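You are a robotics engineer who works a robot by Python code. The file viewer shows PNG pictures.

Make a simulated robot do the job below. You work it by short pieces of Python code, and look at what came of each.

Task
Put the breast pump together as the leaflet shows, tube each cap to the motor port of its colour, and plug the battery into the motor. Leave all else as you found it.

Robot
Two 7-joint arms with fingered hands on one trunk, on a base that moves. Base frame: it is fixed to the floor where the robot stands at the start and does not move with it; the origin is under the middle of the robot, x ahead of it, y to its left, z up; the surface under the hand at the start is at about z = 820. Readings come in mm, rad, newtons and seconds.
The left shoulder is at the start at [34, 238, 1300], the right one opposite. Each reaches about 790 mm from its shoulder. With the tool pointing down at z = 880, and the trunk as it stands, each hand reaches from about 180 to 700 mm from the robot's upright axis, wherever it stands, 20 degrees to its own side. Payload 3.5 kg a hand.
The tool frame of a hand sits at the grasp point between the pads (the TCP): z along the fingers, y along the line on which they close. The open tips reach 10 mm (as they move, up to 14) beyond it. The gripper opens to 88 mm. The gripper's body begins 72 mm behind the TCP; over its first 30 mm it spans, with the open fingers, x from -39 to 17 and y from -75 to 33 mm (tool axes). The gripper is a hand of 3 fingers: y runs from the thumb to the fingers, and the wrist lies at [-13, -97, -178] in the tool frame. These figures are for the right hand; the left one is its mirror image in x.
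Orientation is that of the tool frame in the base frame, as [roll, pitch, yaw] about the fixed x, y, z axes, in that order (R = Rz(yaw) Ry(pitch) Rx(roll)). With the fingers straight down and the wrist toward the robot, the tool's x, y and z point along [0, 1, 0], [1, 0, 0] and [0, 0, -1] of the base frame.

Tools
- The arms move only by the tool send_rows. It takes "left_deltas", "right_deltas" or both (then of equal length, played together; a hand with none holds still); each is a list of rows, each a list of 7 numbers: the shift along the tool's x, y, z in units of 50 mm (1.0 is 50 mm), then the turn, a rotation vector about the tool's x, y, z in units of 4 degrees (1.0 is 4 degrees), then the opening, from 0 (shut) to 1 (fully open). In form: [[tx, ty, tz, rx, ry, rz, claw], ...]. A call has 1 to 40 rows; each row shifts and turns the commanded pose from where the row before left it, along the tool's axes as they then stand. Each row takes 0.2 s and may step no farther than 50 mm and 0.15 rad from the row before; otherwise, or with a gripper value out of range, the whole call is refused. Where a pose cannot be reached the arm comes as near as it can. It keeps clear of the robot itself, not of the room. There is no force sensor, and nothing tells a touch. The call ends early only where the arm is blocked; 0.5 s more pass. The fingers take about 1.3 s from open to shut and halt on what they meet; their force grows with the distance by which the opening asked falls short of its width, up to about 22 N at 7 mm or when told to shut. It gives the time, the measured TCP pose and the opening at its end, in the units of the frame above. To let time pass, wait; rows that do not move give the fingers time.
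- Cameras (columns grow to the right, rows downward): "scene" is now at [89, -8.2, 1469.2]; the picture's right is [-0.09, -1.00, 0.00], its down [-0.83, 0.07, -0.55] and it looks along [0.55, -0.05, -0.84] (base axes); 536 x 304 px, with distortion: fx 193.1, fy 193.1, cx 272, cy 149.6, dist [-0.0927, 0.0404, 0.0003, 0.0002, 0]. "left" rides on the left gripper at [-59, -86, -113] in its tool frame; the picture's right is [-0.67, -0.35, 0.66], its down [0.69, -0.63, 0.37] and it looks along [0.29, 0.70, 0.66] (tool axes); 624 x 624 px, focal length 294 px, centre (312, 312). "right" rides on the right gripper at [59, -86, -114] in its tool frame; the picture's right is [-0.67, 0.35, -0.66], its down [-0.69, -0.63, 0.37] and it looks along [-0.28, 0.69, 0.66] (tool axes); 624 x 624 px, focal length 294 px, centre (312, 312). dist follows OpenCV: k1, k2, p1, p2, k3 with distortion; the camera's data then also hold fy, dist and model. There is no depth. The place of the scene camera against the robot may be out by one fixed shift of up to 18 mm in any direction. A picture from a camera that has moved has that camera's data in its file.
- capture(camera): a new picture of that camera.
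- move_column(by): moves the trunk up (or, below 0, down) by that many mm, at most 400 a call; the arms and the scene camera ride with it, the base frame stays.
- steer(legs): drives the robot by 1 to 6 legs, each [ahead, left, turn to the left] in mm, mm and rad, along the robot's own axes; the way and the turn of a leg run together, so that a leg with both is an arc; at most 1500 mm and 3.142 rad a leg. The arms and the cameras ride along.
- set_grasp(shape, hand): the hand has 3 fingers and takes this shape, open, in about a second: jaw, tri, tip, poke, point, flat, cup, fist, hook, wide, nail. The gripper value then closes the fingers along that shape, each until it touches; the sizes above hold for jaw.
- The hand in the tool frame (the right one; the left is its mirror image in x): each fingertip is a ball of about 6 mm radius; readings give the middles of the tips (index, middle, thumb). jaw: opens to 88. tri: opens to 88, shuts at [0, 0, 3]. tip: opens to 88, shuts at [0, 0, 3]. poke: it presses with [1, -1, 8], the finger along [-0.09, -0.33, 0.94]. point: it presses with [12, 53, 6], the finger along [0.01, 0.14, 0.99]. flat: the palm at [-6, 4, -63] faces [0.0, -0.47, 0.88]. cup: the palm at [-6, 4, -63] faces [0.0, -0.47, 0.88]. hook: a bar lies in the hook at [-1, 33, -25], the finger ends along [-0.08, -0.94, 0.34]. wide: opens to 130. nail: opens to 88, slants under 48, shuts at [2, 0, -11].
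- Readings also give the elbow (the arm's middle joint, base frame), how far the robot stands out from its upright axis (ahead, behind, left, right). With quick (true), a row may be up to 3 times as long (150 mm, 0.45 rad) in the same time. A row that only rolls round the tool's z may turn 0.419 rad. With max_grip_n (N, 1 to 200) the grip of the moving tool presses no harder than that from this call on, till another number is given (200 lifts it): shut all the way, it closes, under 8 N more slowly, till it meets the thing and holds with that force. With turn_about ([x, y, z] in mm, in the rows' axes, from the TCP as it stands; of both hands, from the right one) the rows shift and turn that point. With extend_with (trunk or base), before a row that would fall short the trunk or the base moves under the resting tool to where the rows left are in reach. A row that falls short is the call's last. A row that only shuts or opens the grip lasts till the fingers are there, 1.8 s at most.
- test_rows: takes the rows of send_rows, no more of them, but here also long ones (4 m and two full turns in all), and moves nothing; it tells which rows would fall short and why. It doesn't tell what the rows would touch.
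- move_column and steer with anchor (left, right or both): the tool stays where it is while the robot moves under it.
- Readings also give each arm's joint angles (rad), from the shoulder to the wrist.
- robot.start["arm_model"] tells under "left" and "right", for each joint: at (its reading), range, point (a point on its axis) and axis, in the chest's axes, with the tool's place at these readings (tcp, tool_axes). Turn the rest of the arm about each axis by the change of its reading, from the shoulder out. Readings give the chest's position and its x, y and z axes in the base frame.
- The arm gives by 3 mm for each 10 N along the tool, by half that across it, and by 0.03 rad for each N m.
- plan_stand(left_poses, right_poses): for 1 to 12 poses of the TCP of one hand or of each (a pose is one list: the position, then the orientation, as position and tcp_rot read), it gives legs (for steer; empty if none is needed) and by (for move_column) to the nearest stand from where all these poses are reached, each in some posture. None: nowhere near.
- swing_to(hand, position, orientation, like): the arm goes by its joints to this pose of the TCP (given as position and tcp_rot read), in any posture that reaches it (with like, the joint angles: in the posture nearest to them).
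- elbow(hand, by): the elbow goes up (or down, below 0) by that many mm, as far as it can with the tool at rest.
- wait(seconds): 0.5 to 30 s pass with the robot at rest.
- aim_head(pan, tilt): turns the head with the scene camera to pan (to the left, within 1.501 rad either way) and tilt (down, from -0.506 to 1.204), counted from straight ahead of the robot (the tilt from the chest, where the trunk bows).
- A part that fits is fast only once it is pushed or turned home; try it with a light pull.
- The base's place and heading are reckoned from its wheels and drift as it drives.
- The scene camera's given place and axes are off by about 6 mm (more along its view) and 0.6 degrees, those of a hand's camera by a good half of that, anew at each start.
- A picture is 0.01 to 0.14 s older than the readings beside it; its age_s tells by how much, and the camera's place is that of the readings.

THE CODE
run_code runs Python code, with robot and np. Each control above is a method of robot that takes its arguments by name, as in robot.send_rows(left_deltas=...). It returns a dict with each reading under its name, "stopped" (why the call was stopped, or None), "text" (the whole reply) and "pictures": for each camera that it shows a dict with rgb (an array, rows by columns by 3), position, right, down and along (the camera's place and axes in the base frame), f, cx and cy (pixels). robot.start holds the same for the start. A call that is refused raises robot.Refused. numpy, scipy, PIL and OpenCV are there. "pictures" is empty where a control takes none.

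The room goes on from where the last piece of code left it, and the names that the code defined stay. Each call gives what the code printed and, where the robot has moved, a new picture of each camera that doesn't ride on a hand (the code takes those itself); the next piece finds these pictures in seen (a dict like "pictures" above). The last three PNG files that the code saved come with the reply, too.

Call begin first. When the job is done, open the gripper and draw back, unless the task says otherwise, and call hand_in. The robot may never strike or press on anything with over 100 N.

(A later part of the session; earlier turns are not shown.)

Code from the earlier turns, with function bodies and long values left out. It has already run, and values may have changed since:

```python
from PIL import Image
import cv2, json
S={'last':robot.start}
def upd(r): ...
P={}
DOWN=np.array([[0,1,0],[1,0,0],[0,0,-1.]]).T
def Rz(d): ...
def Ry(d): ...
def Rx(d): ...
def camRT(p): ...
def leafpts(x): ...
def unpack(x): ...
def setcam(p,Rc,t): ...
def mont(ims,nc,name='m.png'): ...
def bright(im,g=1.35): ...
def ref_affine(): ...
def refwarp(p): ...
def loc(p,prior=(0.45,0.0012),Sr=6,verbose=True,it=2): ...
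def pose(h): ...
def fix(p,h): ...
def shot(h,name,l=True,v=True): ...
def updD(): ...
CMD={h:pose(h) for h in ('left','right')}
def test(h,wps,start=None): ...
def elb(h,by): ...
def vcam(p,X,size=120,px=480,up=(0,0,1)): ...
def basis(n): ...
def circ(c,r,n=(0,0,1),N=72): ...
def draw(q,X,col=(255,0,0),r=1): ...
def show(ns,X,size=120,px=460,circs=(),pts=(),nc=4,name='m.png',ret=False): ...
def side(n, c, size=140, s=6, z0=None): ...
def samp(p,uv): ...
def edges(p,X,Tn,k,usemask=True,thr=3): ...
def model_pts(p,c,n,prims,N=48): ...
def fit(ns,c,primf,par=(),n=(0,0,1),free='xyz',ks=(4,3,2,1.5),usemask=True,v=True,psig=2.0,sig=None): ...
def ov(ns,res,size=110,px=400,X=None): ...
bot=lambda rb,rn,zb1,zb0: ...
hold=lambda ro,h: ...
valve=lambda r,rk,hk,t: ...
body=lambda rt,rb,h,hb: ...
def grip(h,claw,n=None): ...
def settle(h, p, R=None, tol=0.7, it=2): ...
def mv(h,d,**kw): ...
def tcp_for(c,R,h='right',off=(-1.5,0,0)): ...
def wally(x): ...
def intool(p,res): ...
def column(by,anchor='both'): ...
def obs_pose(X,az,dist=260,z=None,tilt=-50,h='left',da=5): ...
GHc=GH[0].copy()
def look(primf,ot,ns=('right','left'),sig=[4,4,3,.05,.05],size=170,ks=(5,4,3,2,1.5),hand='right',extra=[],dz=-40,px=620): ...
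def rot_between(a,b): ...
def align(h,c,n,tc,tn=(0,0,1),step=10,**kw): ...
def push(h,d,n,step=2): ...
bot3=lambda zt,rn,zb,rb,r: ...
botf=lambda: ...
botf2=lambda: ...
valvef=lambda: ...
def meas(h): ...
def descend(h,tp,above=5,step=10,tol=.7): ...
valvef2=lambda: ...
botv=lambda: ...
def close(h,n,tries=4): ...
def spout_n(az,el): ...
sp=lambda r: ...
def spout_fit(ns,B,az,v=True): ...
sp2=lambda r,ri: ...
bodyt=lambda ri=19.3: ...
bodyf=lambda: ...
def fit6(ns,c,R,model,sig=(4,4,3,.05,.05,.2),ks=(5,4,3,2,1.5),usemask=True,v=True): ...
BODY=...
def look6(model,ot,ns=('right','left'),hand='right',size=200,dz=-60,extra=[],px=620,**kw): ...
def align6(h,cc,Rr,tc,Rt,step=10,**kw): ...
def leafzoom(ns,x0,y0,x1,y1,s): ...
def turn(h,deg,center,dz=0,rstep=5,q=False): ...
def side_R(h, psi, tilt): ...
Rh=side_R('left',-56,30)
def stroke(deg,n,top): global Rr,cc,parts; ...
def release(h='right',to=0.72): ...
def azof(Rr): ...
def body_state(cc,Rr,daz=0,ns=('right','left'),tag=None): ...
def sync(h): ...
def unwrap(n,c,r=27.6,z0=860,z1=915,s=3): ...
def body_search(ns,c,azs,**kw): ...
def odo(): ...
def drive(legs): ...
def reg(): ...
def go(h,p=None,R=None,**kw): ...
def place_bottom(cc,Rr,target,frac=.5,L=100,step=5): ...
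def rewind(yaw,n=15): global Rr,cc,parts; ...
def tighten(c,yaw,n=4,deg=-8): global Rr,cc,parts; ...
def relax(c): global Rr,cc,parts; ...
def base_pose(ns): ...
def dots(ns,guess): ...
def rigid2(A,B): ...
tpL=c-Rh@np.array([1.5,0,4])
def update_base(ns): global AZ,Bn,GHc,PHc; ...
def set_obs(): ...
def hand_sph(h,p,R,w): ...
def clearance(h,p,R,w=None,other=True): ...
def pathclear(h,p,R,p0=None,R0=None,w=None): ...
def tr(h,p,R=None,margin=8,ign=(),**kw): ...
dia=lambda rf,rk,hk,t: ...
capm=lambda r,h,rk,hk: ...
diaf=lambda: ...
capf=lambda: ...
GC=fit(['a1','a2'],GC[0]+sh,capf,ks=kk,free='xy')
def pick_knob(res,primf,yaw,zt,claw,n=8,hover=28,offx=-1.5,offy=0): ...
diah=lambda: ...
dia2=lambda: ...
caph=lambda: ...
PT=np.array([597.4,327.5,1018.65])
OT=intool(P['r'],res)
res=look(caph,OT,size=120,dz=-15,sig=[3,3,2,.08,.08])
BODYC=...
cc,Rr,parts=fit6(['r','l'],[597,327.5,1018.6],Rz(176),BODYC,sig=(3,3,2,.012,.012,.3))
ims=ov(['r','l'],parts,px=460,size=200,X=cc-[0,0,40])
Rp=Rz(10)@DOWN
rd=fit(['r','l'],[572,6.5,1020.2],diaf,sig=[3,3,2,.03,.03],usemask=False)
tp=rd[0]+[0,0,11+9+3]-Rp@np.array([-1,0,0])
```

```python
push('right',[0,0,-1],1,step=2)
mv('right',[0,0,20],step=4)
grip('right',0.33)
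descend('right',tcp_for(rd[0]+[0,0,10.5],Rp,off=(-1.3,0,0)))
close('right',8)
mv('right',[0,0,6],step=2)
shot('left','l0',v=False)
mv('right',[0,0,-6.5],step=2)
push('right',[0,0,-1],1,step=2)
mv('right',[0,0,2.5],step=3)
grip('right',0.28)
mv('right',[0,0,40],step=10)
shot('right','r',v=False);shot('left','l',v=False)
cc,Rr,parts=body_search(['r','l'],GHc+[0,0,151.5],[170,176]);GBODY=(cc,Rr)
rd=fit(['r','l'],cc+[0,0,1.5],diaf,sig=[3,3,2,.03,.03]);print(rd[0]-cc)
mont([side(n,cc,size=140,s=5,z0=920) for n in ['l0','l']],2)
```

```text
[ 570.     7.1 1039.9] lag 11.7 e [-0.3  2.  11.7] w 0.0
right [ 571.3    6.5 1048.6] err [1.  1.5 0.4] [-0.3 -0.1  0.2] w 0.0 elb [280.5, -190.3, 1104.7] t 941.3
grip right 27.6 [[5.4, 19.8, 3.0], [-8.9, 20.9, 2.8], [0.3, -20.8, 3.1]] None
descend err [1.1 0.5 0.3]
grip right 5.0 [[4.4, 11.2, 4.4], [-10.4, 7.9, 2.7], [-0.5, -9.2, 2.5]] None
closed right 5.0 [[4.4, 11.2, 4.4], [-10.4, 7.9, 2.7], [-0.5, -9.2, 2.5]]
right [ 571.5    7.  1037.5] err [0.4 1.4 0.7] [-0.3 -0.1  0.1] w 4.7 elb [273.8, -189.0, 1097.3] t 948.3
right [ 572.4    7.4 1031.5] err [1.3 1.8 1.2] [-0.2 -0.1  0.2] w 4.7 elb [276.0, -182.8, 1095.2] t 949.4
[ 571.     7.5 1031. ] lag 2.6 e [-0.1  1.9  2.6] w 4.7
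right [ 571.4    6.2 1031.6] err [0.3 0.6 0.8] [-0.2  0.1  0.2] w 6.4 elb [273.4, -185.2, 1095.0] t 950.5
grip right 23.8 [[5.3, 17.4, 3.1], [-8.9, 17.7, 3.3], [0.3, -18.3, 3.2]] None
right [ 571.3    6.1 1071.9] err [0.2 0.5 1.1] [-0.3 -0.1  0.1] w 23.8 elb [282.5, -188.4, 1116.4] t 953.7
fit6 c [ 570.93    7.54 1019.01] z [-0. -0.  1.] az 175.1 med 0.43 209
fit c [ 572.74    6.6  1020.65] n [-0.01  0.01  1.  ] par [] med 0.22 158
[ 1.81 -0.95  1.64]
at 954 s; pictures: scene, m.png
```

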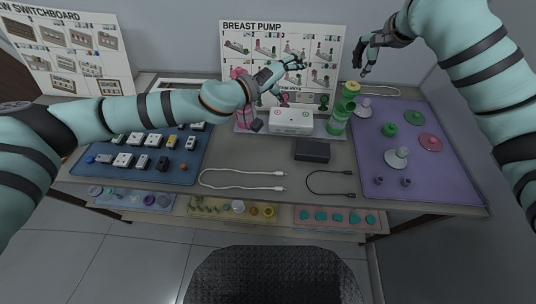

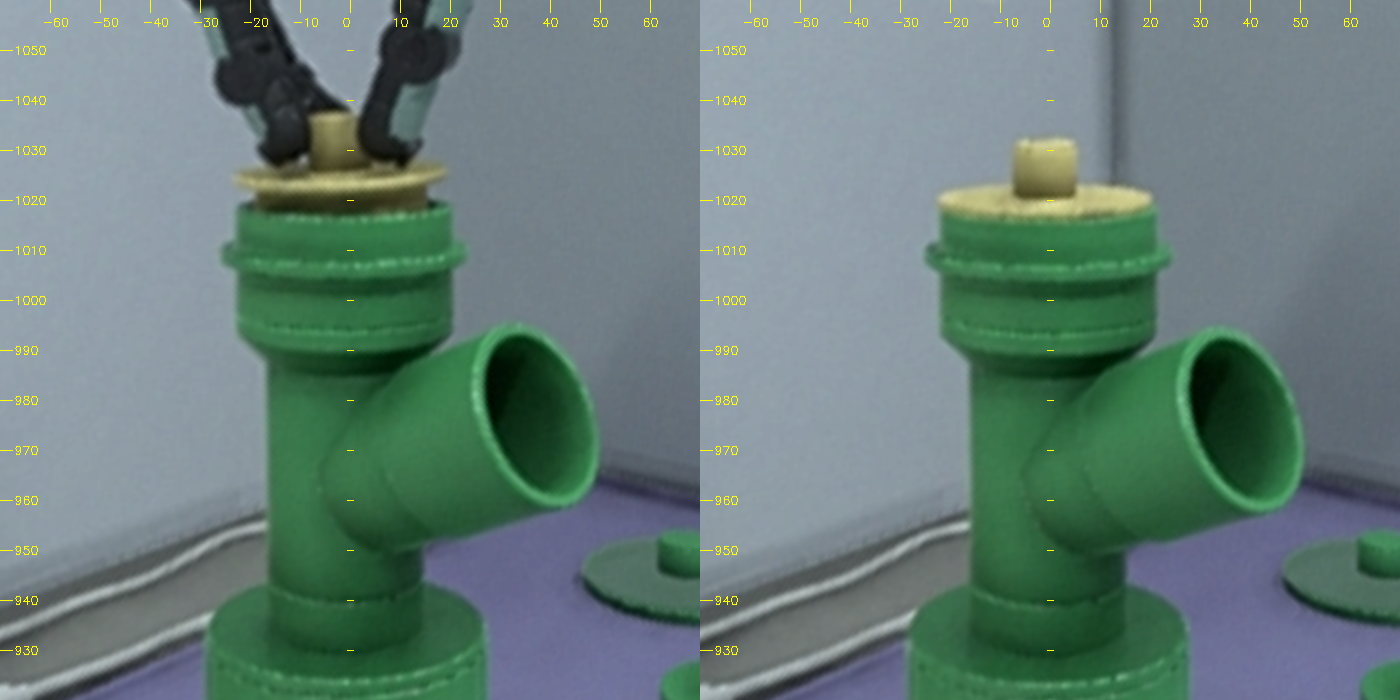

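```python
GT=(cc+rd[0])/2;GT[2]=1018.7
tr('right',[560,-130,1080],Rz(0)@DOWN,q=True)
r,w=pick_knob(GC,capf,-5,-8,0.75,n=14,hover=40,offx=-1,offy=-1)
mv('right',[0,0,25],step=7)
pb=shot('right','b',l=False);t,R=pb['best']
rb=fit(['b'],t+R@np.array([-1,-2,-8]),caph,ks=(4,3,2,1.5),sig=[3,3,.5,.05,.05],usemask=False);OT=intool(pb,rb);print(OT)
tr('right',[560,-160,1085],q=True)
tp=GT+[0,0,26.6+18]-Rp@OT[0]
tr('right',[tp[0],tp[1],1085],Rp,q=True)
go('right',tp,Rp,step=10)
res=look(caph,OT,size=120,dz=-15,sig=[3,3,2,.08,.08]);OT=intool(P['r'],res)
d=GT-(res[0]-26.6*res[1]);print(d)
mv('right',[d[0],d[1],d[2]+5],step=4)
res=look(caph,OT,size=120,dz=-15,sig=[3,3,2,.08,.08]);OT=intool(P['r'],res)
d=GT-(res[0]-26.6*res[1]);print(d)
```

```text
settle right [ 0.4 -0.8  0.4] cmd-off [-2.6  0.1 -0.1]
fit c [ 565.12 -193.39  850.91] n [-0.  0.  1.] par [] med 0.54 93
intool [-1.25 -0.31 31.76]
descend err [ 1.1 -0.4 -0.4]
grip right 41.4 [[5.4, 24.3, 2.9], [-9.3, 24.4, 3.1], [-0.8, -31.2, 2.8]] None
closed right 41.4 [[4.6, 23.8, 2.9], [-9.3, 24.4, 3.1], [-0.8, -31.2, 2.8]]
right [ 566.2 -193.1  868.2] err [0.7 0.2 1.5] [-0.1 -0.1  0.3] w 41.4 elb [179.5, -226.4, 1033.5] t 965.3
fit c [ 564.63 -195.25  874.51] n [0.02 0.02 1.  ] par [] med 0.21 70
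(array([-2.15, -1.6 , -6.9 ]), array([ 0.02,  0.02, -1.  ]))
right [ 575.3   10.2 1056.8] err [2.2 0.7 0.4] [ 0.1 -0.1  0.3] w 40.8 elb [281.1, -181.4, 1108.1] t 970.6
loc 126 dt [ 0.07 -0.04 -0.26] dr [-0.18  0.01  0.04] rms 0.029
loc 88 dt [-1.89  0.2  -0.45] dr [-0.04 -0.09  0.12] rms 0.032
fit c [ 573.24    8.08 1064.87] n [0.01 0.01 1.  ] par [] med 0.16 131
intool [-2.73 -1.7  -7.87] [ 0.01  0.01 -1.  ] tcp [ 574.42   11.09 1057.01] cmd [ 573.03    9.47 1056.4 ]
[ -1.12  -0.83 -19.57]
right [ 572.9    9.1 1044.1] err [1.  0.5 2.3] [ 0.1 -0.1  0.3] w 40.8 elb [278.4, -183.8, 1101.7] t 971.7
loc 126 dt [0.26 0.81 1.1 ] dr [-0.02 -0.02 -0.04] rms 0.025
loc 88 dt [-1.86  0.25 -0.47] dr [-0.04 -0.09  0.12] rms 0.03
fit c [ 570.54    7.42 1050.7 ] n [0.01 0.   1.  ] par [] med 0.21 133
intool [-2.19 -1.84 -7.67] [ 0.    0.01 -1.  ] tcp [ 571.96    9.93 1043.04] cmd [ 571.91    8.63 1041.83]
[ 1.64 -0.24 -5.4 ]
at 972 s; pictures: scene, m.png
```

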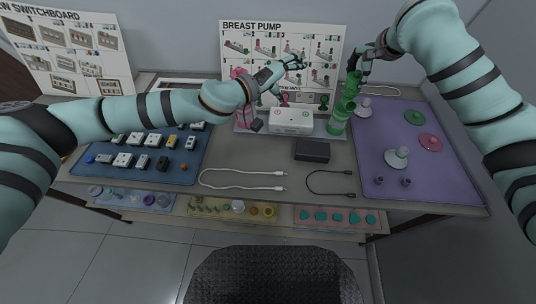

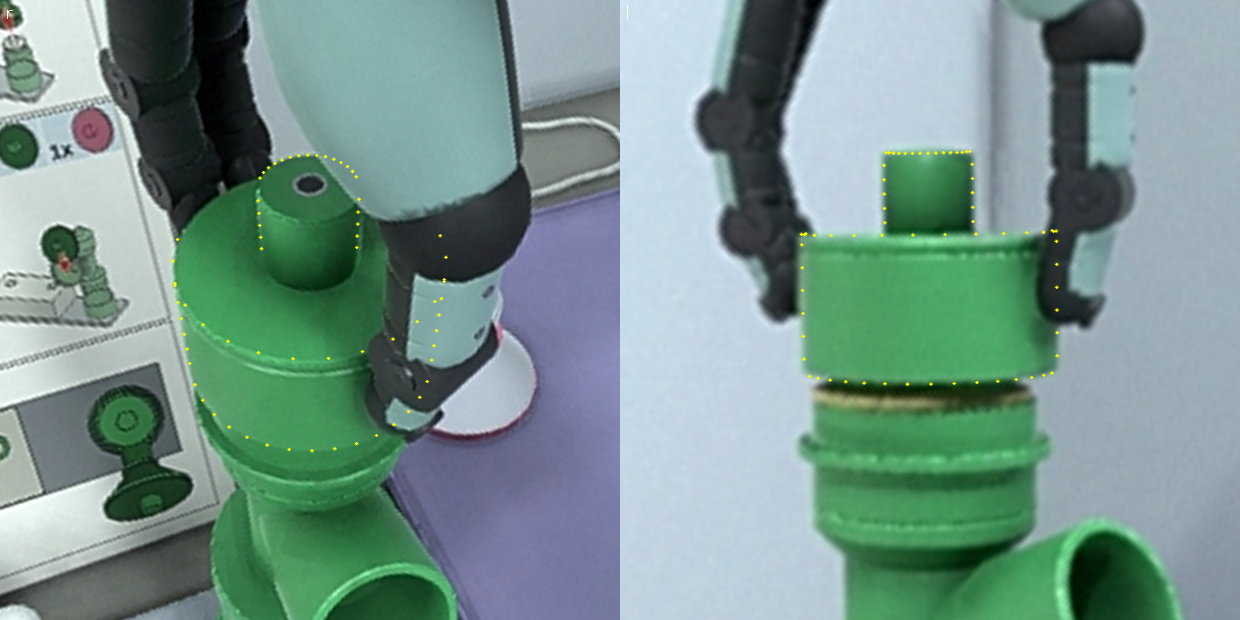

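```python
mv('right',[1.6,-0.2,-1],step=3)
push('right',[0,0,-1],7,step=2)
res=look(caph,OT,size=120,dz=-15,sig=[3,3,2,.08,.08]);OT=intool(P['r'],res);print(res[0]-26.6*res[1]-GT)
```

```text
right [ 573.9    8.9 1042.3] err [0.4 0.5 1.5] [0.1 0.1 0.3] w 40.8 elb [280.3, -181.0, 1097.8] t 972.1
[ 574.4    9.2 1040.3] lag 1.4 e [0.9 0.8 1.4] w 40.8
[ 574.    10.  1038.3] lag 1.5 e [0.5 1.6 1.5] w 40.8
[ 573.    10.2 1036.5] lag 1.7 e [-0.5  1.8  1.7] w 40.8
[ 574.5    9.8 1034.8] lag 2.0 e [1.  1.4 2. ] w 40.8
[ 573.5    9.8 1031.9] lag 1.1 e [-0.   1.4  1.1] w 40.9
[ 575.    10.9 1030.9] lag 2.0 e [1.4 2.4 2. ] w 40.9
[ 573.7   10.4 1029.4] lag 2.6 e [0.2 2.  2.6] w 40.9
loc 119 dt [ 1.02 -0.04 -0.7 ] dr [-0.07 -0.02 -0.06] rms 0.027
loc 88 dt [-1.81  0.24 -0.46] dr [-0.04 -0.09  0.11] rms 0.029
fit c [ 572.22    8.13 1036.35] n [-0.03  0.04  1.  ] par [] med 0.36 131
intool [-1.16 -2.59 -7.17] [ 0.05 -0.02 -1.  ] tcp [ 574.58    9.75 1029.18] cmd [ 573.51    8.43 1026.83]
[ 1.15 -0.1  -8.91]
at 976 s; pictures: scene, m.png
```

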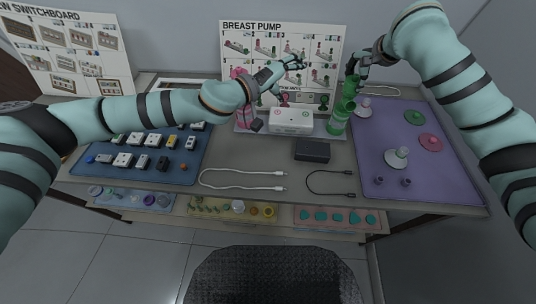

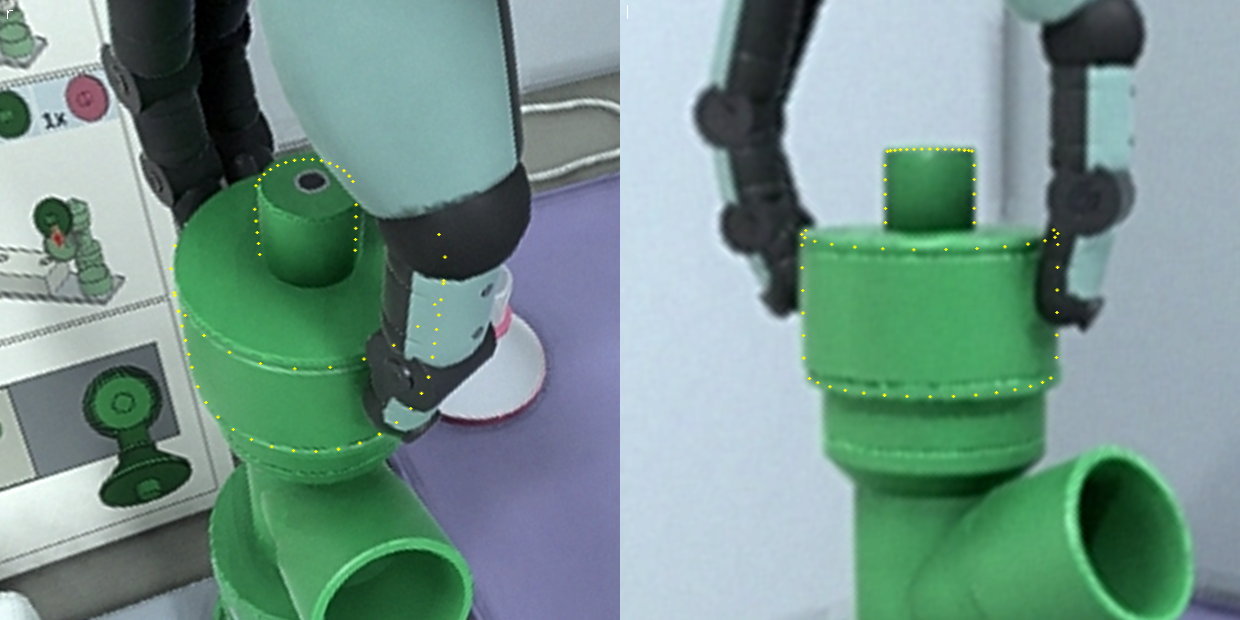

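```python
mv('right',[-1.2,-0.8,0],q=True)
z0=1029.6-1.4   # command height of zero force
def cz(z,step=3): mv('right',[0,0,z-CMD['right'][0][2]],step=step,q=True)
ims=[]
for dep in (4.5,7.5,10.5,13):
    cz(z0-dep,2);upd(robot.wait(seconds=0.8));m=meas('right');print('press',dep,'lag',round(m[2]-CMD['right'][0][2]-1.4,1))
    cz(z0+5);shot('left','l',v=False)
    b=fit(['l'],[GT[0],GT[1],927.5+2.5],botv,sig=[.5,.5,5,.005,.005],ks=(8,6,4,3,2))
    ims.append(side('l',GT,size=200,s=2.3,z0=860))
    if b[0][2]>930: print('latched');break
mont(ims,len(ims))
```

```text
press 4.5 lag 3.3
fit c [572.79   4.78 926.51] n [-0.01  0.    1.  ] par [] med 0.2 79
press 7.5 lag 5.3
fit c [572.43   4.65 930.72] n [-0.    0.01  1.  ] par [] med 0.22 79
latched
at 983 s; pictures: scene, m.png
```

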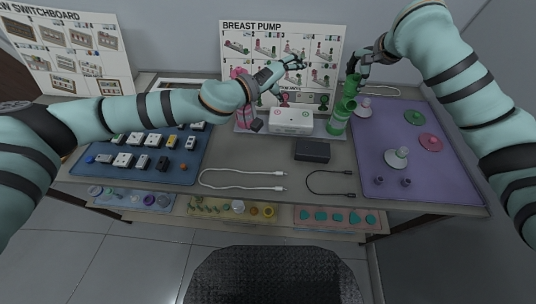

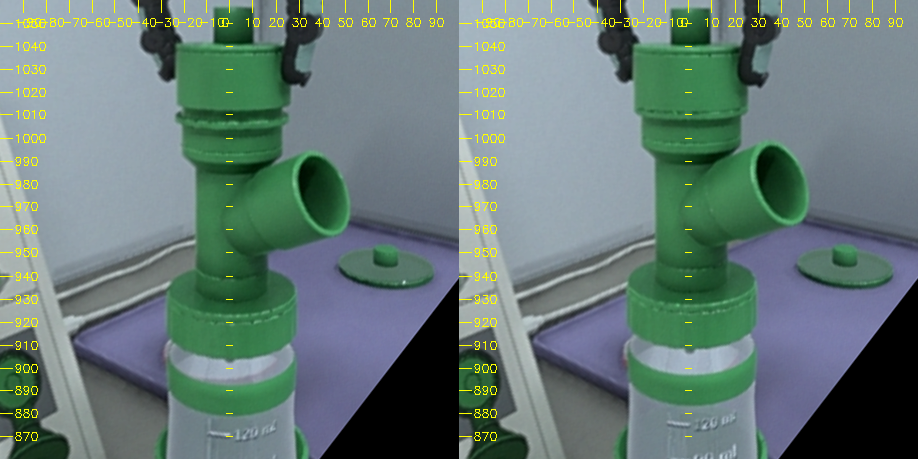

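```python
cz(z0-10,2);upd(robot.wait(seconds=0.8));cz(z0+0.5)
release(to=0.78);mv('right',[0,0,50],step=15)
shot('right','r',v=False);shot('left','l',v=False)
cc,Rr,parts=fit6(['r','l'],[571.5,7.3,1018.6],Rz(175),BODYC,sig=(3,3,2,.012,.012,.3));GBODY=(cc,Rr)
ims=ov(['r','l'],parts,px=460,size=200,X=cc-[0,0,40])
S['htop']=1030;set_obs()
tr('right',[540,-130,1090],Rz(0)@DOWN,q=True)
tr('right',[620,-160,990],Rz(-5)@DOWN,q=True);shot('right','a1',l=False)
tr('right',[560,-270,970],Rz(-5)@DOWN,q=True);shot('right','a2',l=False)
tr('right',[470,-220,1000],Rz(-10)@DOWN,q=True);shot('right','a3',l=False)
shm=lambda rr,hr,rn,zn,rs,H_:[('c',0,rr,'front'),('c',hr,rr,'front'),('c',zn,rn,'front'),('c',H_,rs,'back'),('s',zn+6,H_-2,rs,5)]
ns=['s1','s2','m0','m2','m3','m4','cr0'];r0=fit(ns,[448.7,-170.2,824],shm,(38,4,16.7,33,13.3,58),ks=(5,4,3,2,1.5),sig=[5,5,.3,1e-5,1e-5]);ims+=ov(['s1','m0'],r0,px=460,size=110,X=r0[0]+[0,0,28])
mont(ims+[cv2.resize(bright(P[n]['rgb']),(460,460)) for n in ['a1','a2','a3']],4)
```

```text
grip right 55.5 [[4.2, 33.2, 2.5], [-8.7, 32.4, 4.0], [0.4, -35.0, 2.9]] None
grip right 69.6 [[4.2, 39.5, 2.7], [-9.0, 40.1, 3.8], [-0.5, -40.8, 2.2]] None
right [ 574.     7.4 1078.7] err [ 1.7 -0.2  0. ] [-0.   0.   0.4] w 69.6 elb [288.1, -184.9, 1123.6] t 990.8
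fit6 c [ 570.36    7.12 1018.91] z [-0.    0.01  1.  ] az 175.0 med 0.32 260
fit c [ 448.78 -170.27  823.59] n [0. 0. 1.] par [37.53  4.93 16.39 33.19 13.18 59.04] med 0.28 720
at 997 s; pictures: scene, m.png
```

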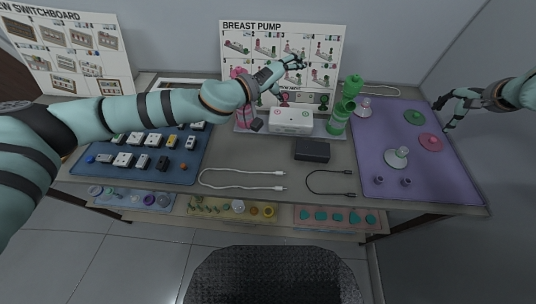

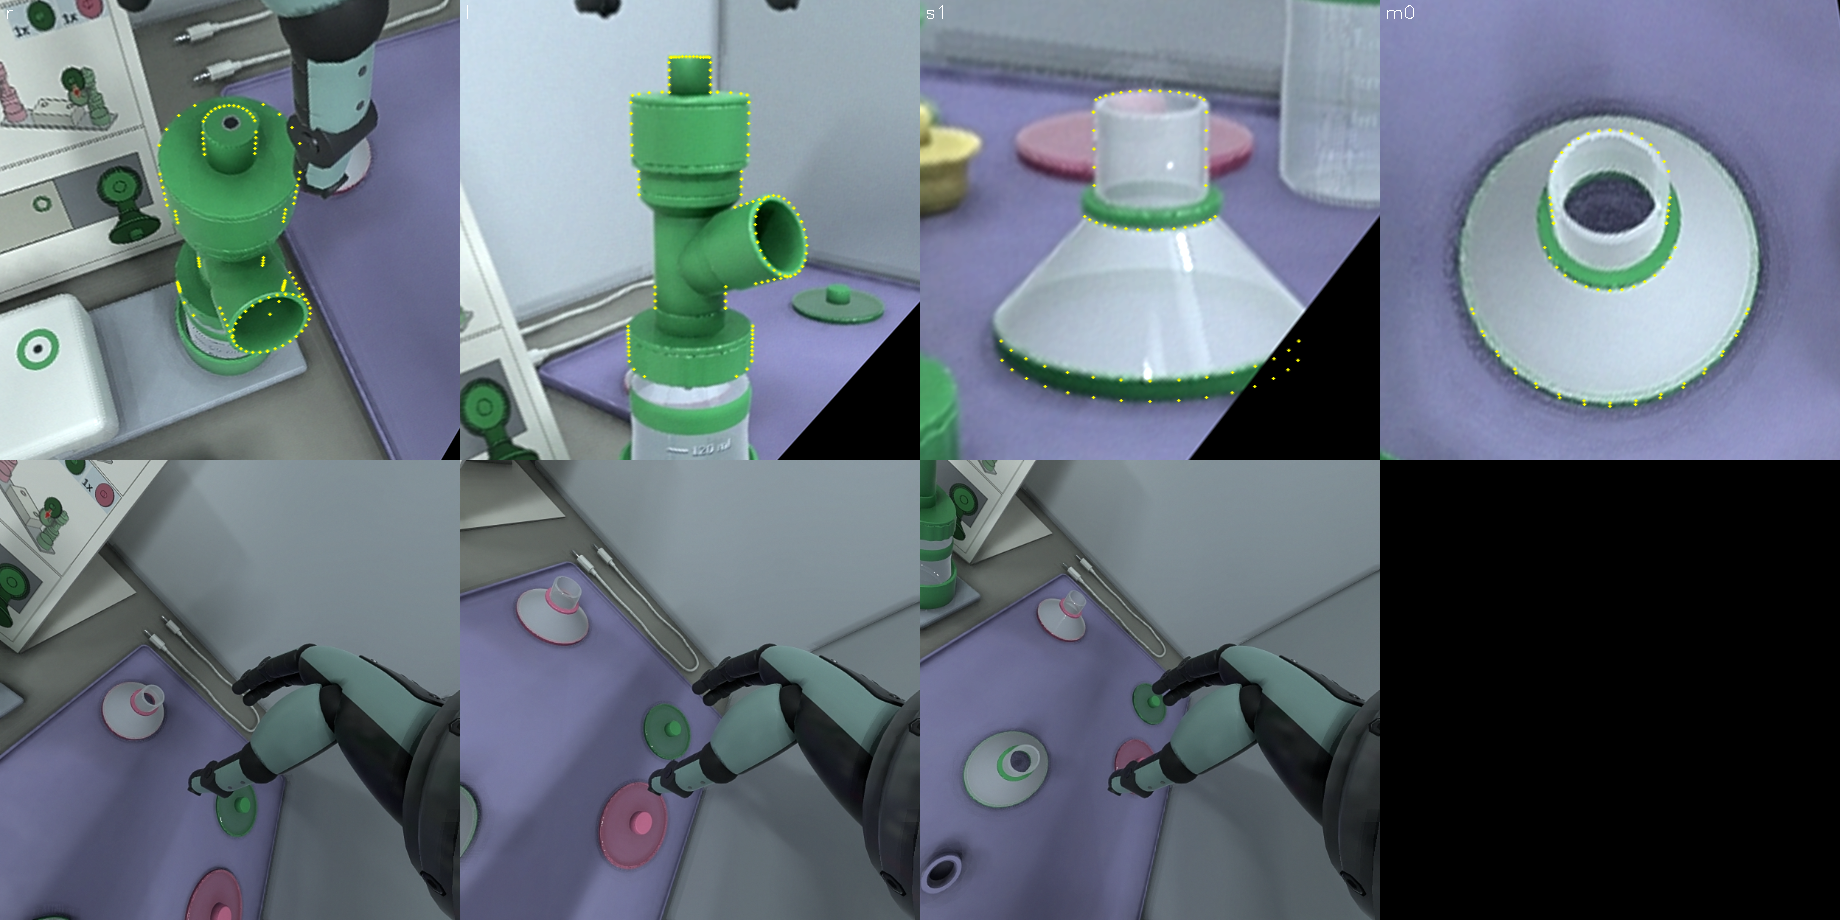

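```python
import inspect
print([k for k in P.keys()])
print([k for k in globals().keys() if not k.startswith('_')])
Image.fromarray(np.hstack([bright(P[n]['rgb'],1.3) for n in ['a1','a2','a3']])).save('m.png')
Image.fromarray(cv2.resize(seen['scene']['rgb'],None,fx=3,fy=3,interpolation=cv2.INTER_CUBIC)).save('s.png')
```

```text
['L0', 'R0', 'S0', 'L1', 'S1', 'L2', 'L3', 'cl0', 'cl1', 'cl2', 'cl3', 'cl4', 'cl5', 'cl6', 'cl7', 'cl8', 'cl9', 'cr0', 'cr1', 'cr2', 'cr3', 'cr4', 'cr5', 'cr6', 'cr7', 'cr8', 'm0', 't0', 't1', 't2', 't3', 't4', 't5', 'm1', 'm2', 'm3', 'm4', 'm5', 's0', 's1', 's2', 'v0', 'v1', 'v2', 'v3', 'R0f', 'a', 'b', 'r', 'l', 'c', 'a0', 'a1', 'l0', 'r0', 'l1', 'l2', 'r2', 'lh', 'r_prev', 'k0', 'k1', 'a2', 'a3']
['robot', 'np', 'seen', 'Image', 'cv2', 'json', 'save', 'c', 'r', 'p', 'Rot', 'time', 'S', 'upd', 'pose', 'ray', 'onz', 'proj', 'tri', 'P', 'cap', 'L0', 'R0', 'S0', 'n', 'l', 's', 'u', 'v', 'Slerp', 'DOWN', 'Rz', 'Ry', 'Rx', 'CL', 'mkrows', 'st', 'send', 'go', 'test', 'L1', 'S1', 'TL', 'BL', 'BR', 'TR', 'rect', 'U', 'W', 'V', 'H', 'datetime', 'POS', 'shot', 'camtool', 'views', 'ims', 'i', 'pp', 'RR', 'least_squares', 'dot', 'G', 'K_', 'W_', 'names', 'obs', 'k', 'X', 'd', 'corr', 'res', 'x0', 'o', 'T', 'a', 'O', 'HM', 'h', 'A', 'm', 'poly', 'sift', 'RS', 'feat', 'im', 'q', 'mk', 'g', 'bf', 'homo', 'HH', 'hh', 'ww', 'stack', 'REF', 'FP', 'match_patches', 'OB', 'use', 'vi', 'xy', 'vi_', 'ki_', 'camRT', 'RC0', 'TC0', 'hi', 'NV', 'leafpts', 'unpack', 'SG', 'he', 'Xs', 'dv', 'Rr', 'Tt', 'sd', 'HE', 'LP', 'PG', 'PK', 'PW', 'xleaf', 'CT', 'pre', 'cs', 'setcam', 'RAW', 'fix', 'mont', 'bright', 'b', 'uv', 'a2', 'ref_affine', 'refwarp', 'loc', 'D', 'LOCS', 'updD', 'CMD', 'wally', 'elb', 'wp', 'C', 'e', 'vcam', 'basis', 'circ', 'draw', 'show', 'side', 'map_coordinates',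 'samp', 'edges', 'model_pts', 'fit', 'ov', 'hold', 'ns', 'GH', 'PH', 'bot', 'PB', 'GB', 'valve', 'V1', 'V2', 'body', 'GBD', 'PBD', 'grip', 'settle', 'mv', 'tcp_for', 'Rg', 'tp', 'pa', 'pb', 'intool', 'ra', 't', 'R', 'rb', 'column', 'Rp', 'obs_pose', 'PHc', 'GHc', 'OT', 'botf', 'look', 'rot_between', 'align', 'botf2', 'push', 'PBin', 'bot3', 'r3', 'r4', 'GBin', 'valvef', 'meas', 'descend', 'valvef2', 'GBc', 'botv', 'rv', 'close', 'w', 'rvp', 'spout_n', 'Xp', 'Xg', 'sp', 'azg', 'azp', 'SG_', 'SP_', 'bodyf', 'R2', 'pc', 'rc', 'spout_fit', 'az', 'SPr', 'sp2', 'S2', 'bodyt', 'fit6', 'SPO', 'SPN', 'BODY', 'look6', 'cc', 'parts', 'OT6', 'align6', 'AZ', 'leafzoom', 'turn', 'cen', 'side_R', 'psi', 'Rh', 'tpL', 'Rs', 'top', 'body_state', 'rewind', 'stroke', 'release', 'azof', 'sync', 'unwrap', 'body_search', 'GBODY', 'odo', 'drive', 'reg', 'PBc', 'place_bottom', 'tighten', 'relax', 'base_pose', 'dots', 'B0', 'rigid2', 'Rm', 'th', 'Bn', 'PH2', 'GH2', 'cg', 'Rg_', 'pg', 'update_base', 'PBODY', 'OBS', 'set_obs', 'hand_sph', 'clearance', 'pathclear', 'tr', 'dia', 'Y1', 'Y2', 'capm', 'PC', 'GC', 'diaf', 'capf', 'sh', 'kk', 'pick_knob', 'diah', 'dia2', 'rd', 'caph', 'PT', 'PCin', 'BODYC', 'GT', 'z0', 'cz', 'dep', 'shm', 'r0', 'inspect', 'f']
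at 997 s; pictures: m.png, s.png
```

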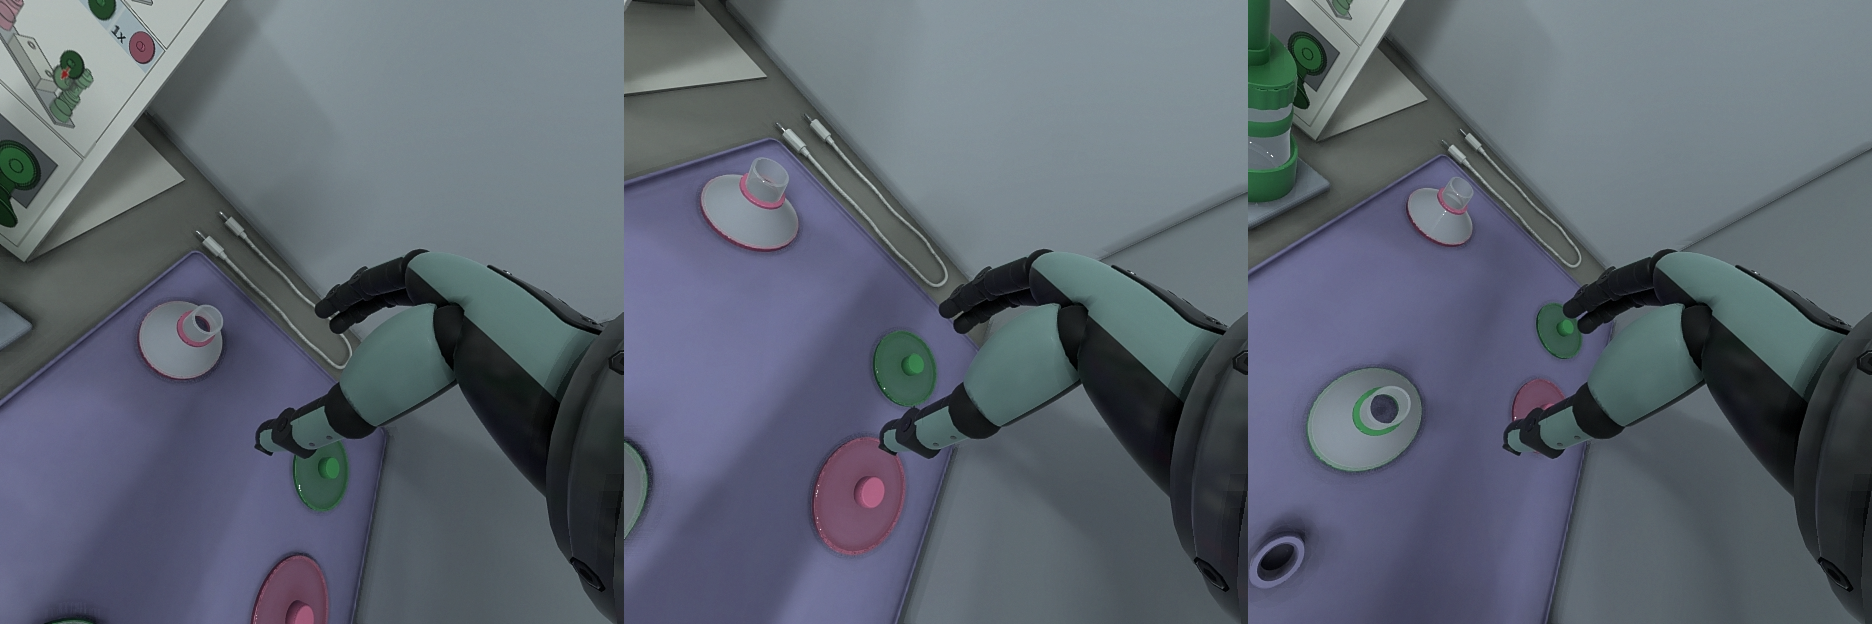

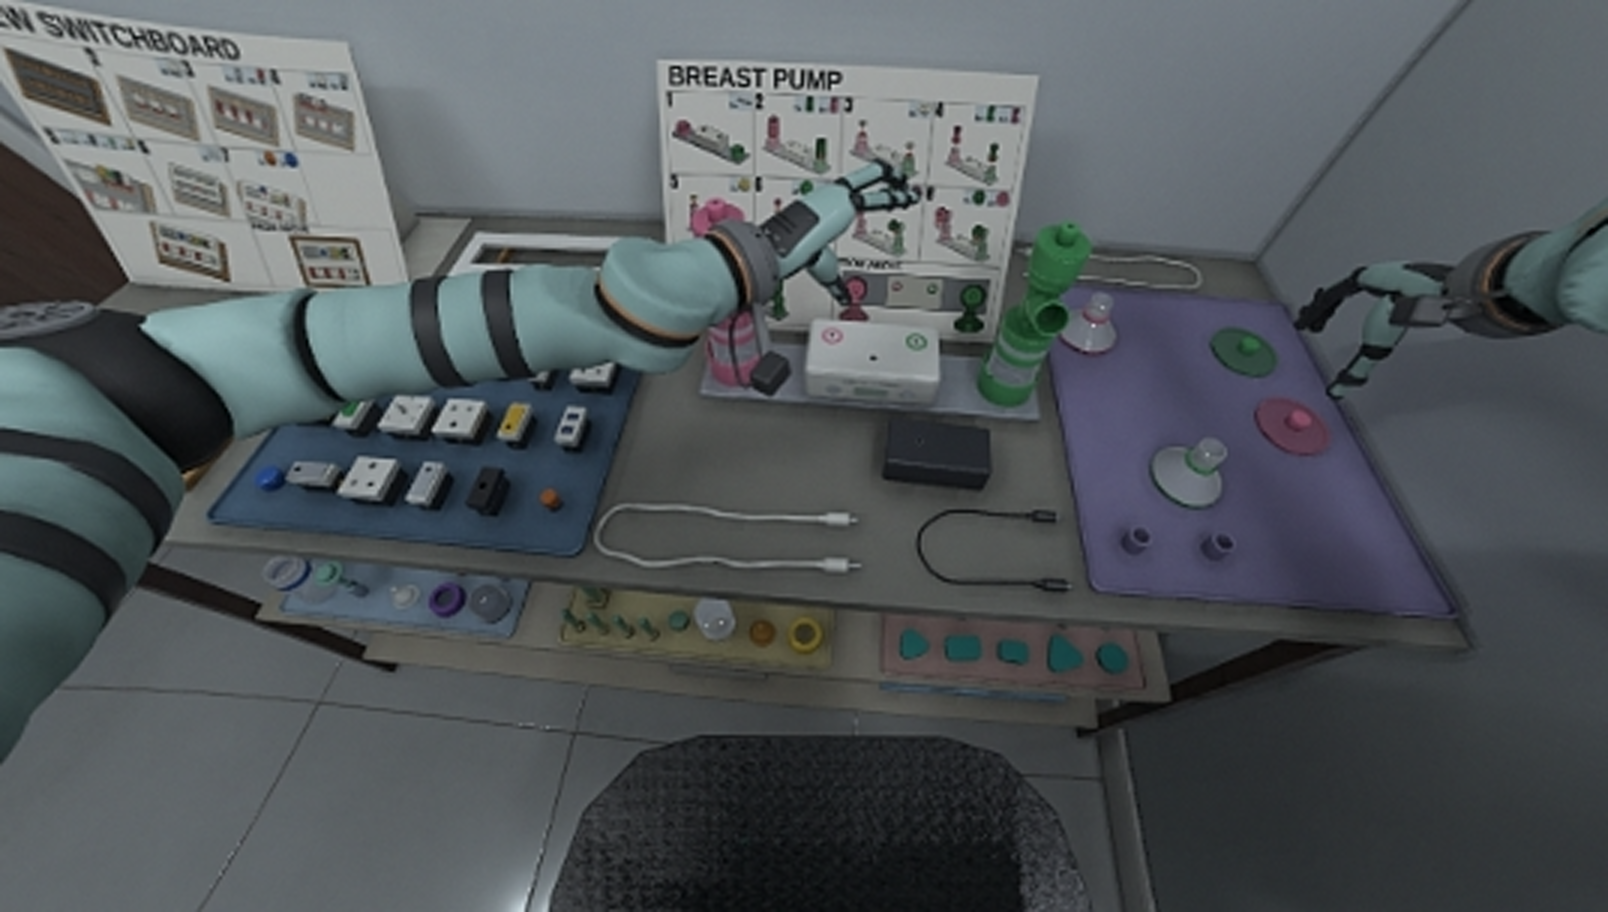

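```python
SHP=(37.5,4.9,16.4,33,13.2,59)
shf=lambda:shm(*SHP)
GS=fit(['a3'],[448,-178,823.6],shf,free='xy',ks=(8,6,4,3,2,1.5),usemask=False)
PS=fit(['a1','a2','a3'],[664,-122,823.6],shf,free='xy',ks=(8,6,4,3,2,1.5),usemask=False)
mont(ov(['a3'],GS,X=GS[0]+[0,0,25])+ov(['a1','a2','a3'],PS,X=PS[0]+[0,0,25]),4)
print(BODYC)
print(Rh,tpL)
am=robot.start['arm_model']
for h in am: print(h,[j['range'] for j in am[h]['joints']] if 'joints' in am[h] else am[h])
print(S['last']['text'])
```

```text
fit c [ 447.22 -178.17  823.6 ] n [ 0. -0.  1.] par [] med 0.24 111
fit c [ 668.83 -121.67  823.6 ] n [0. 0. 1.] par [] med 0.3 323
[((0, 0, 0), (0, 0, 1), [('s', -98, -84, 28, 8), ('c', -100, 28, [(-80, -45), (45, 80)]), ('s', -24, -14, 21.9, 4), ('s', -76, -66, 15.7, 4), ('s', -7, 15, 24.5, 6), ('s', 19, 31, 8.5, 5), ('c', 33, 8.4, 'back'), ('c', 17.5, 24.5, [(100, 150), (-150, -100)])]), (array([ 47. ,   0. , -34.3]), array([0.92, 0.  , 0.38]), [('c', 0, 16.2, 'all'), ('s', -18, -2, 16.2, 6)])]
[[-0.28  0.83  0.48]
 [ 0.41  0.56 -0.72]
 [-0.87  0.   -0.5 ]] [604.88 305.35 857.3 ]
left {'at': [1.00897, 0.22794, -0.53023, 1.46555, 0.97616, -2.02493, 1.4399], 'range': [[-1.15192, 2.96706], [-0.40143, 2.56563], [-2.56563, 2.56563], [0.03491, 2.51327], [-2.86234, 2.86234], [-2.86234, 2.86234], [-3.00197, 3.00197]], 'point': [[37.1, 173.8, 1.0], [53.9, 238.4, 9.9], [130.3, 246.4, -37.7], [320.8, 244.6, -132.4], [390.8, 186.2, -102.6], [490.7, 52.0, -3.5], [525.0, 52.0, -46.5]], 'axis': [[0.0006, -0.9555, -0.2949], [0.5309, -0.2496, 0.8098], [-0.8453, -0.088, 0.527], [-0.3206, -0.7056, -0.6319], [-0.5139, 0.69, -0.5097], [-0.9833, -0.113, -0.1428], [-0.6224, 0.0005, 0.7827]], 'slides': [False, False, False, False, False, False, False], 'tcp': [592.2, 39.2, -178.7], 'tool_axes': [[0.0001, 1.0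, -0.0006], [0.9997, 0.0, 0.026], [0.026, -0.0006, -0.9997]]}
right {'at': [0.31922, 0.22253, 0.1597, 2.38011, 1.43763, -2.75221, 1.31284], 'range': [[-1.15192, 2.96706], [-0.40143, 2.56563], [-2.56563, 2.56563], [0.03491, 2.51327], [-2.86234, 2.86234], [-2.86234, 2.86234], [-3.00197, 3.00197]], 'point': [[37.1, -172.2, 1.3], [43.3, -239.3, 2.3], [71.8, -258.0, -81.4], [165.3, -303.3, -267.1], [229.8, -299.0, -196.1], [311.6, -278.5, -21.0], [345.8, -278.5, -64.1]], 'axis': [[-0.0007, -0.9552, 0.2961], [-0.9488, -0.0929, -0.3018], [0.3149, -0.2063, -0.9264], [-0.1274, -0.9764, 0.1742], [0.421, 0.1058, 0.9009], [0.9667, -0.2209, 0.1293], [0.622, -0.0006, -0.783]], 'slides': [False, False, False, False, False, False, False], 'tcp': [413.0, -265.9, -196.3], 'tool_axes': [[0.0001, 1.0, -0.0007], [0.9997, 0.0, 0.0255], [0.0255, -0.0007, -0.9997]]}
clock: 997.5
left_position: [535.2, 187.7, 1051.9]
left_tcp_rot: [2.273, 0.002, 0.71]
left_width: 87.1
left_shape: jaw
left_fingertips: [[-5.1, 48.4, 3.0], [9.2, 50.4, 2.6], [0.0, -49.4, 1.3]]
left_joint angles: [1.178, 0.799, -1.234, 1.866, -0.234, -0.482, 1.787]
left_elbow: [303.3, 612.0, 1128.9]
right_position: [474.3, -216.9, 999.7]
right_tcp_rot: [3.135, 0.0, 1.402]
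right_width: 69.7
right_shape: jaw
right_fingertips: [[4.2, 39.5, 2.7], [-9.0, 40.1, 3.8], [-0.5, -40.8, 2.2]]
right_joint angles: [0.241, 1.237, 0.045, 1.904, 1.426, -1.545, 1.012]
right_elbow: [108.0, -292.4, 1105.0]
right joints allow a turn about the tool's z of: [1.222, -2.094]
trunk travel left (down, up): [-276.0, 179.0]
robot x, y, heading: [3.7, 228.9, 0.007]
stands out: [575.0, 234.0, 437.0, 594.0]
chest position: [-3.2, 225.5, 1198.3]
chest axes: [[0.996, 0.0088, -0.0888], [-0.0088, 1.0, 0.0009], [0.0888, -0.0001, 0.9961]]
head pan, tilt: [0.0, 0.902]
at 997 s; pictures: m.png
```

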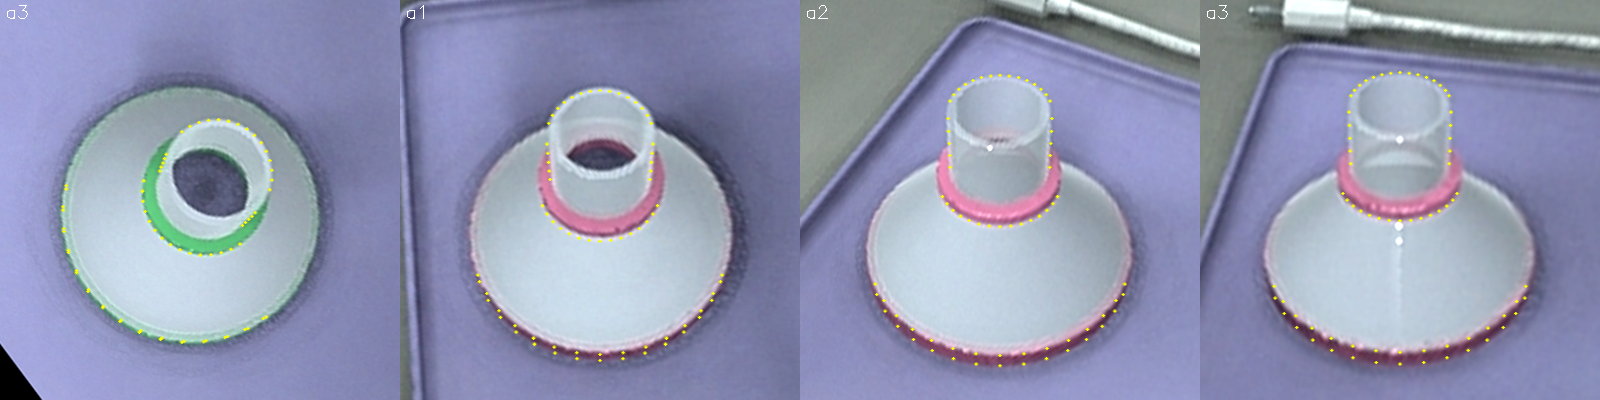

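```python
def shield_grasp(M,a,e,h=12,ang=36.9,depth=3):
    a=np.array(a,float);e=np.array(e,float);e=e-a*(e@a);e/=np.linalg.norm(e)
    ca,sa=np.cos(np.radians(ang)),np.sin(np.radians(ang))
    r=37.5-(h-4.9)*0.75-1.2
    z=ca*a-sa*e;y=ca*e+sa*a;R=np.c_[np.cross(y,z),y,z]
    return np.array(M,float)+a*h+e*r-z*depth,R
M=np.array([420,210,1040.]);Rho=Rx(90)@DOWN
test('right',[(GS[0]+[0,0,50],Rz(10)@DOWN),(np.array([430,-150,1020.]),Rz(10)@DOWN),(M+[0,-50,0],Rho)])
pL,RL=shield_grasp(M,[0,-1,0],[0,0,1]);print(pL,RL)
d=spout_n(175,22.6);mouth=np.array([570.4,7.1,984.3])+spout_n(175,0)*47
eL=spout_n(85,0)
pI,RI=shield_grasp(mouth+d*37,-d,eL);print(pI,RI)
test('left',[(pL-RL[:,2]*60,RL),(pL,RL)])
test('left',[(pL,RL),(pI+d*50,RI),(pI,RI)])
print(clearance('left',pI,RI,w=40,other=False))
for yaw in (0,20,45,70):
    Rc=Rz(yaw)@DOWN;print(yaw);test('right',[(np.array([570.4,7.1,1028]),Rc)])
    CMD0=dict(CMD);CMD['left']=(pI,RI);print(clearance('right',np.array([570.4,7.1,1028]),Rc,w=50));CMD.update(CMD0)
```

```text
7 rows: every row is in reach
[ 420.    200.4  1072.78] [[ 1.   0.   0. ]
 [ 0.  -0.6 -0.8]
 [ 0.   0.8 -0.6]]
[501.24  46.05 994.83] [[-0.38  0.62  0.68]
 [ 0.03  0.75 -0.66]
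 [-0.92 -0.23 -0.31]]
3 rows: every row is in reach
8 rows: every row is in reach
{'g': np.float64(22.32890546554949), 'p': np.float64(202.3261639400647), 'table': np.float64(150.67586171231437), 'wall': np.float64(435.2922360952187), 'leaf': np.float64(189.63065922208108), 'back': np.float64(319.57744917415414)}
0
2 rows: every row is in reach
{'g': np.float64(-1.1028223235833536), 'p': np.float64(258.39825296432514), 'table': np.float64(197.0), 'wall': np.float64(360.187), 'leaf': np.float64(134.7282348565373), 'back': np.float64(223.50600000000009), 'other': np.float64(52.00507655365968)}
20
2 rows: every row is in reach
{'g': np.float64(-1.2502930481560952), 'p': np.float64(270.719056068854), 'table': np.float64(197.0), 'wall': np.float64(328.3613262977783), 'leaf': np.float64(134.21182896209947), 'back': np.float64(225.77135719527053), 'other': np.float64(40.54481183839154)}
45
2 rows: every row is in reach
{'g': np.float64(-1.3204832864408615), 'p': np.float64(256.9184253008782), 'table': np.float64(197.0), 'wall': np.float64(297.4734207403979), 'leaf': np.float64(138.3953980363532), 'back': np.float64(234.33256799880564), 'other': np.float64(59.876540474062324)}
70
3 rows: every row is in reach
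{'g': np.float64(-1.252020310052533), 'p': np.float64(248.03467941248954), 'table': np.float64(197.0), 'wall': np.float64(281.77275667975266), 'leaf': np.float64(147.16628696853482), 'back': np.float64(238.25016306760506), 'other': np.float64(55.11101754102938)}
at 997 s; pictures: scene
```

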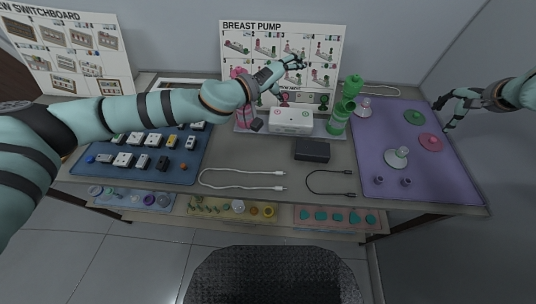

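```python
tr('left',pL+[0,90,25],RL,claw=0.5)
stemf=shf
r,w=pick_knob(GS,shf,10,50,0.6,n=12,hover=30)
mv('right',[0,0,15],step=8,q=True);mv('right',[0,0,45],step=20)
p=shot('right','b',l=False)
t,R=p['best']
OTs=(np.array([-1.5,0,50.]),np.array([0,0,-1.]))
shh=lambda:[('c',0,37.5,'all'),('c',33,16.4,'front'),('c',59,13.2,'back'),('s',40,57,13.2,5)]
res=fit(['b'],t+R@OTs[0],shh,n=R@OTs[1],sig=[3,3,1,.05,.05],ks=(5,4,3,2,1.5));print(intool(p,res))
mont([bright(P['c']['rgb'],1.3),bright(P['b']['rgb'],1.3)]+ov(['b'],res,px=624,X=res[0]+res[1]*25),3)
```

```text
left [ 420.8  291.  1096.9] err [ 0.8  0.6 -0.9] [-0.2 -0.1 -0.1] w 43.1 elb [226.0, 696.7, 1123.9] t 999.2
settle right [ 1.3 -0.7  1.8] cmd-off [-1.7 -0.6  0.2]
fit c [ 449.14 -178.68  823.6 ] n [ 0. -0.  1.] par [] med 0.33 111
intool [-1.85  0.59 81.49]
descend err [ 0.3 -1.1 -0.6]
grip right 19.3 [[5.2, 15.3, 3.0], [-10.6, 12.7, 3.6], [0.1, -19.4, 1.4]] None
closed right 19.3 [[5.2, 15.3, 3.0], [-10.6, 12.7, 3.6], [0.1, -19.4, 1.4]]
right [ 449.2 -177.9  933.7] err [1.9 0.3 1.4] [-0.2 -0.1  0.2] w 19.3 elb [84.1, -281.9, 1062.1] t 1009.0
fit c [ 442.8  -178.1   888.02] n [ 0.06 -0.02  1.  ] par [] med 0.26 52
(array([ 0.6 , -5.77, 44.78]), array([-0.03,  0.05, -1.  ]))
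at 1009 s; pictures: scene, m.png
```

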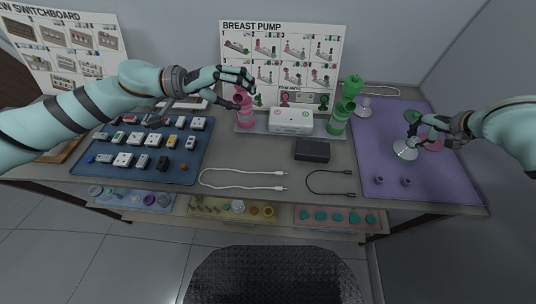

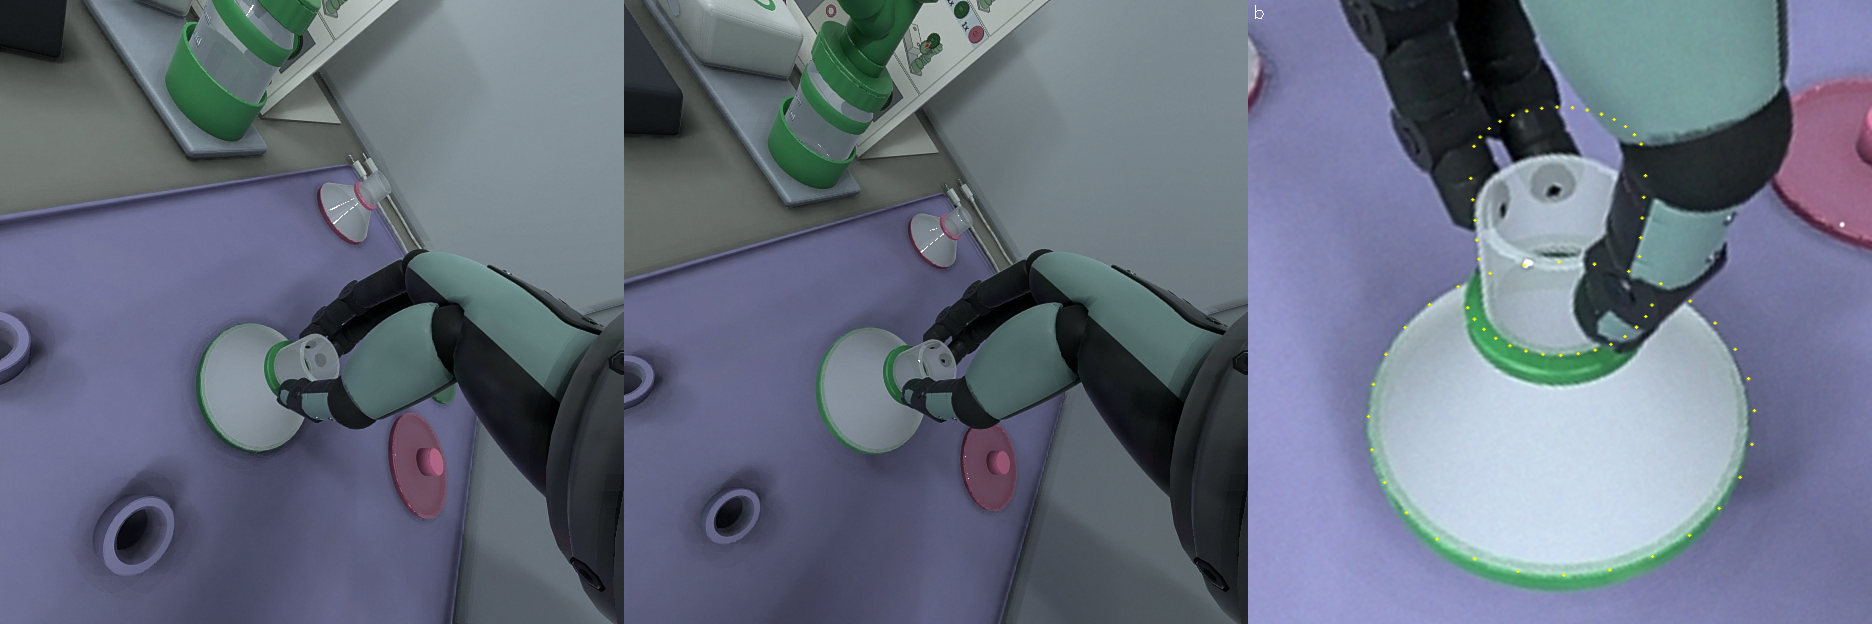

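```python
tr('right',[425,-130,1020],q=True)
tr('right',M+[0,-52,0],Rho,rstep=8)
shot('right','r');shot('left','l')
t,R=P['r']['best']
OTs=(np.array([-1.5,-2,52.]),np.array([0,0,-1.]))
c0,n0=t+R@OTs[0],R@OTs[1]
mont([bright(P['r']['rgb'],1.3),bright(P['l']['rgb'],1.3)],2,'a.png')
mont(ov(['r','l'],(c0,n0,shf()),px=700,size=130,X=c0+n0*25),2)
```

```text
right [ 420.4  159.3 1040.1] err [0.4 1.3 0.1] [-0.3  0.1  0.2] w 19.1 elb [76.4, -108.0, 914.3] t 1015.7
loc 100 dt [ 0.32  0.48 -0.23] dr [-0.13  0.11  0.16] rms 0.025
loc 69 dt [-0.7  -0.54  1.11] dr [ 0.08 -0.16 -0.  ] rms 0.034
at 1016 s; pictures: scene, a.png, m.png
```

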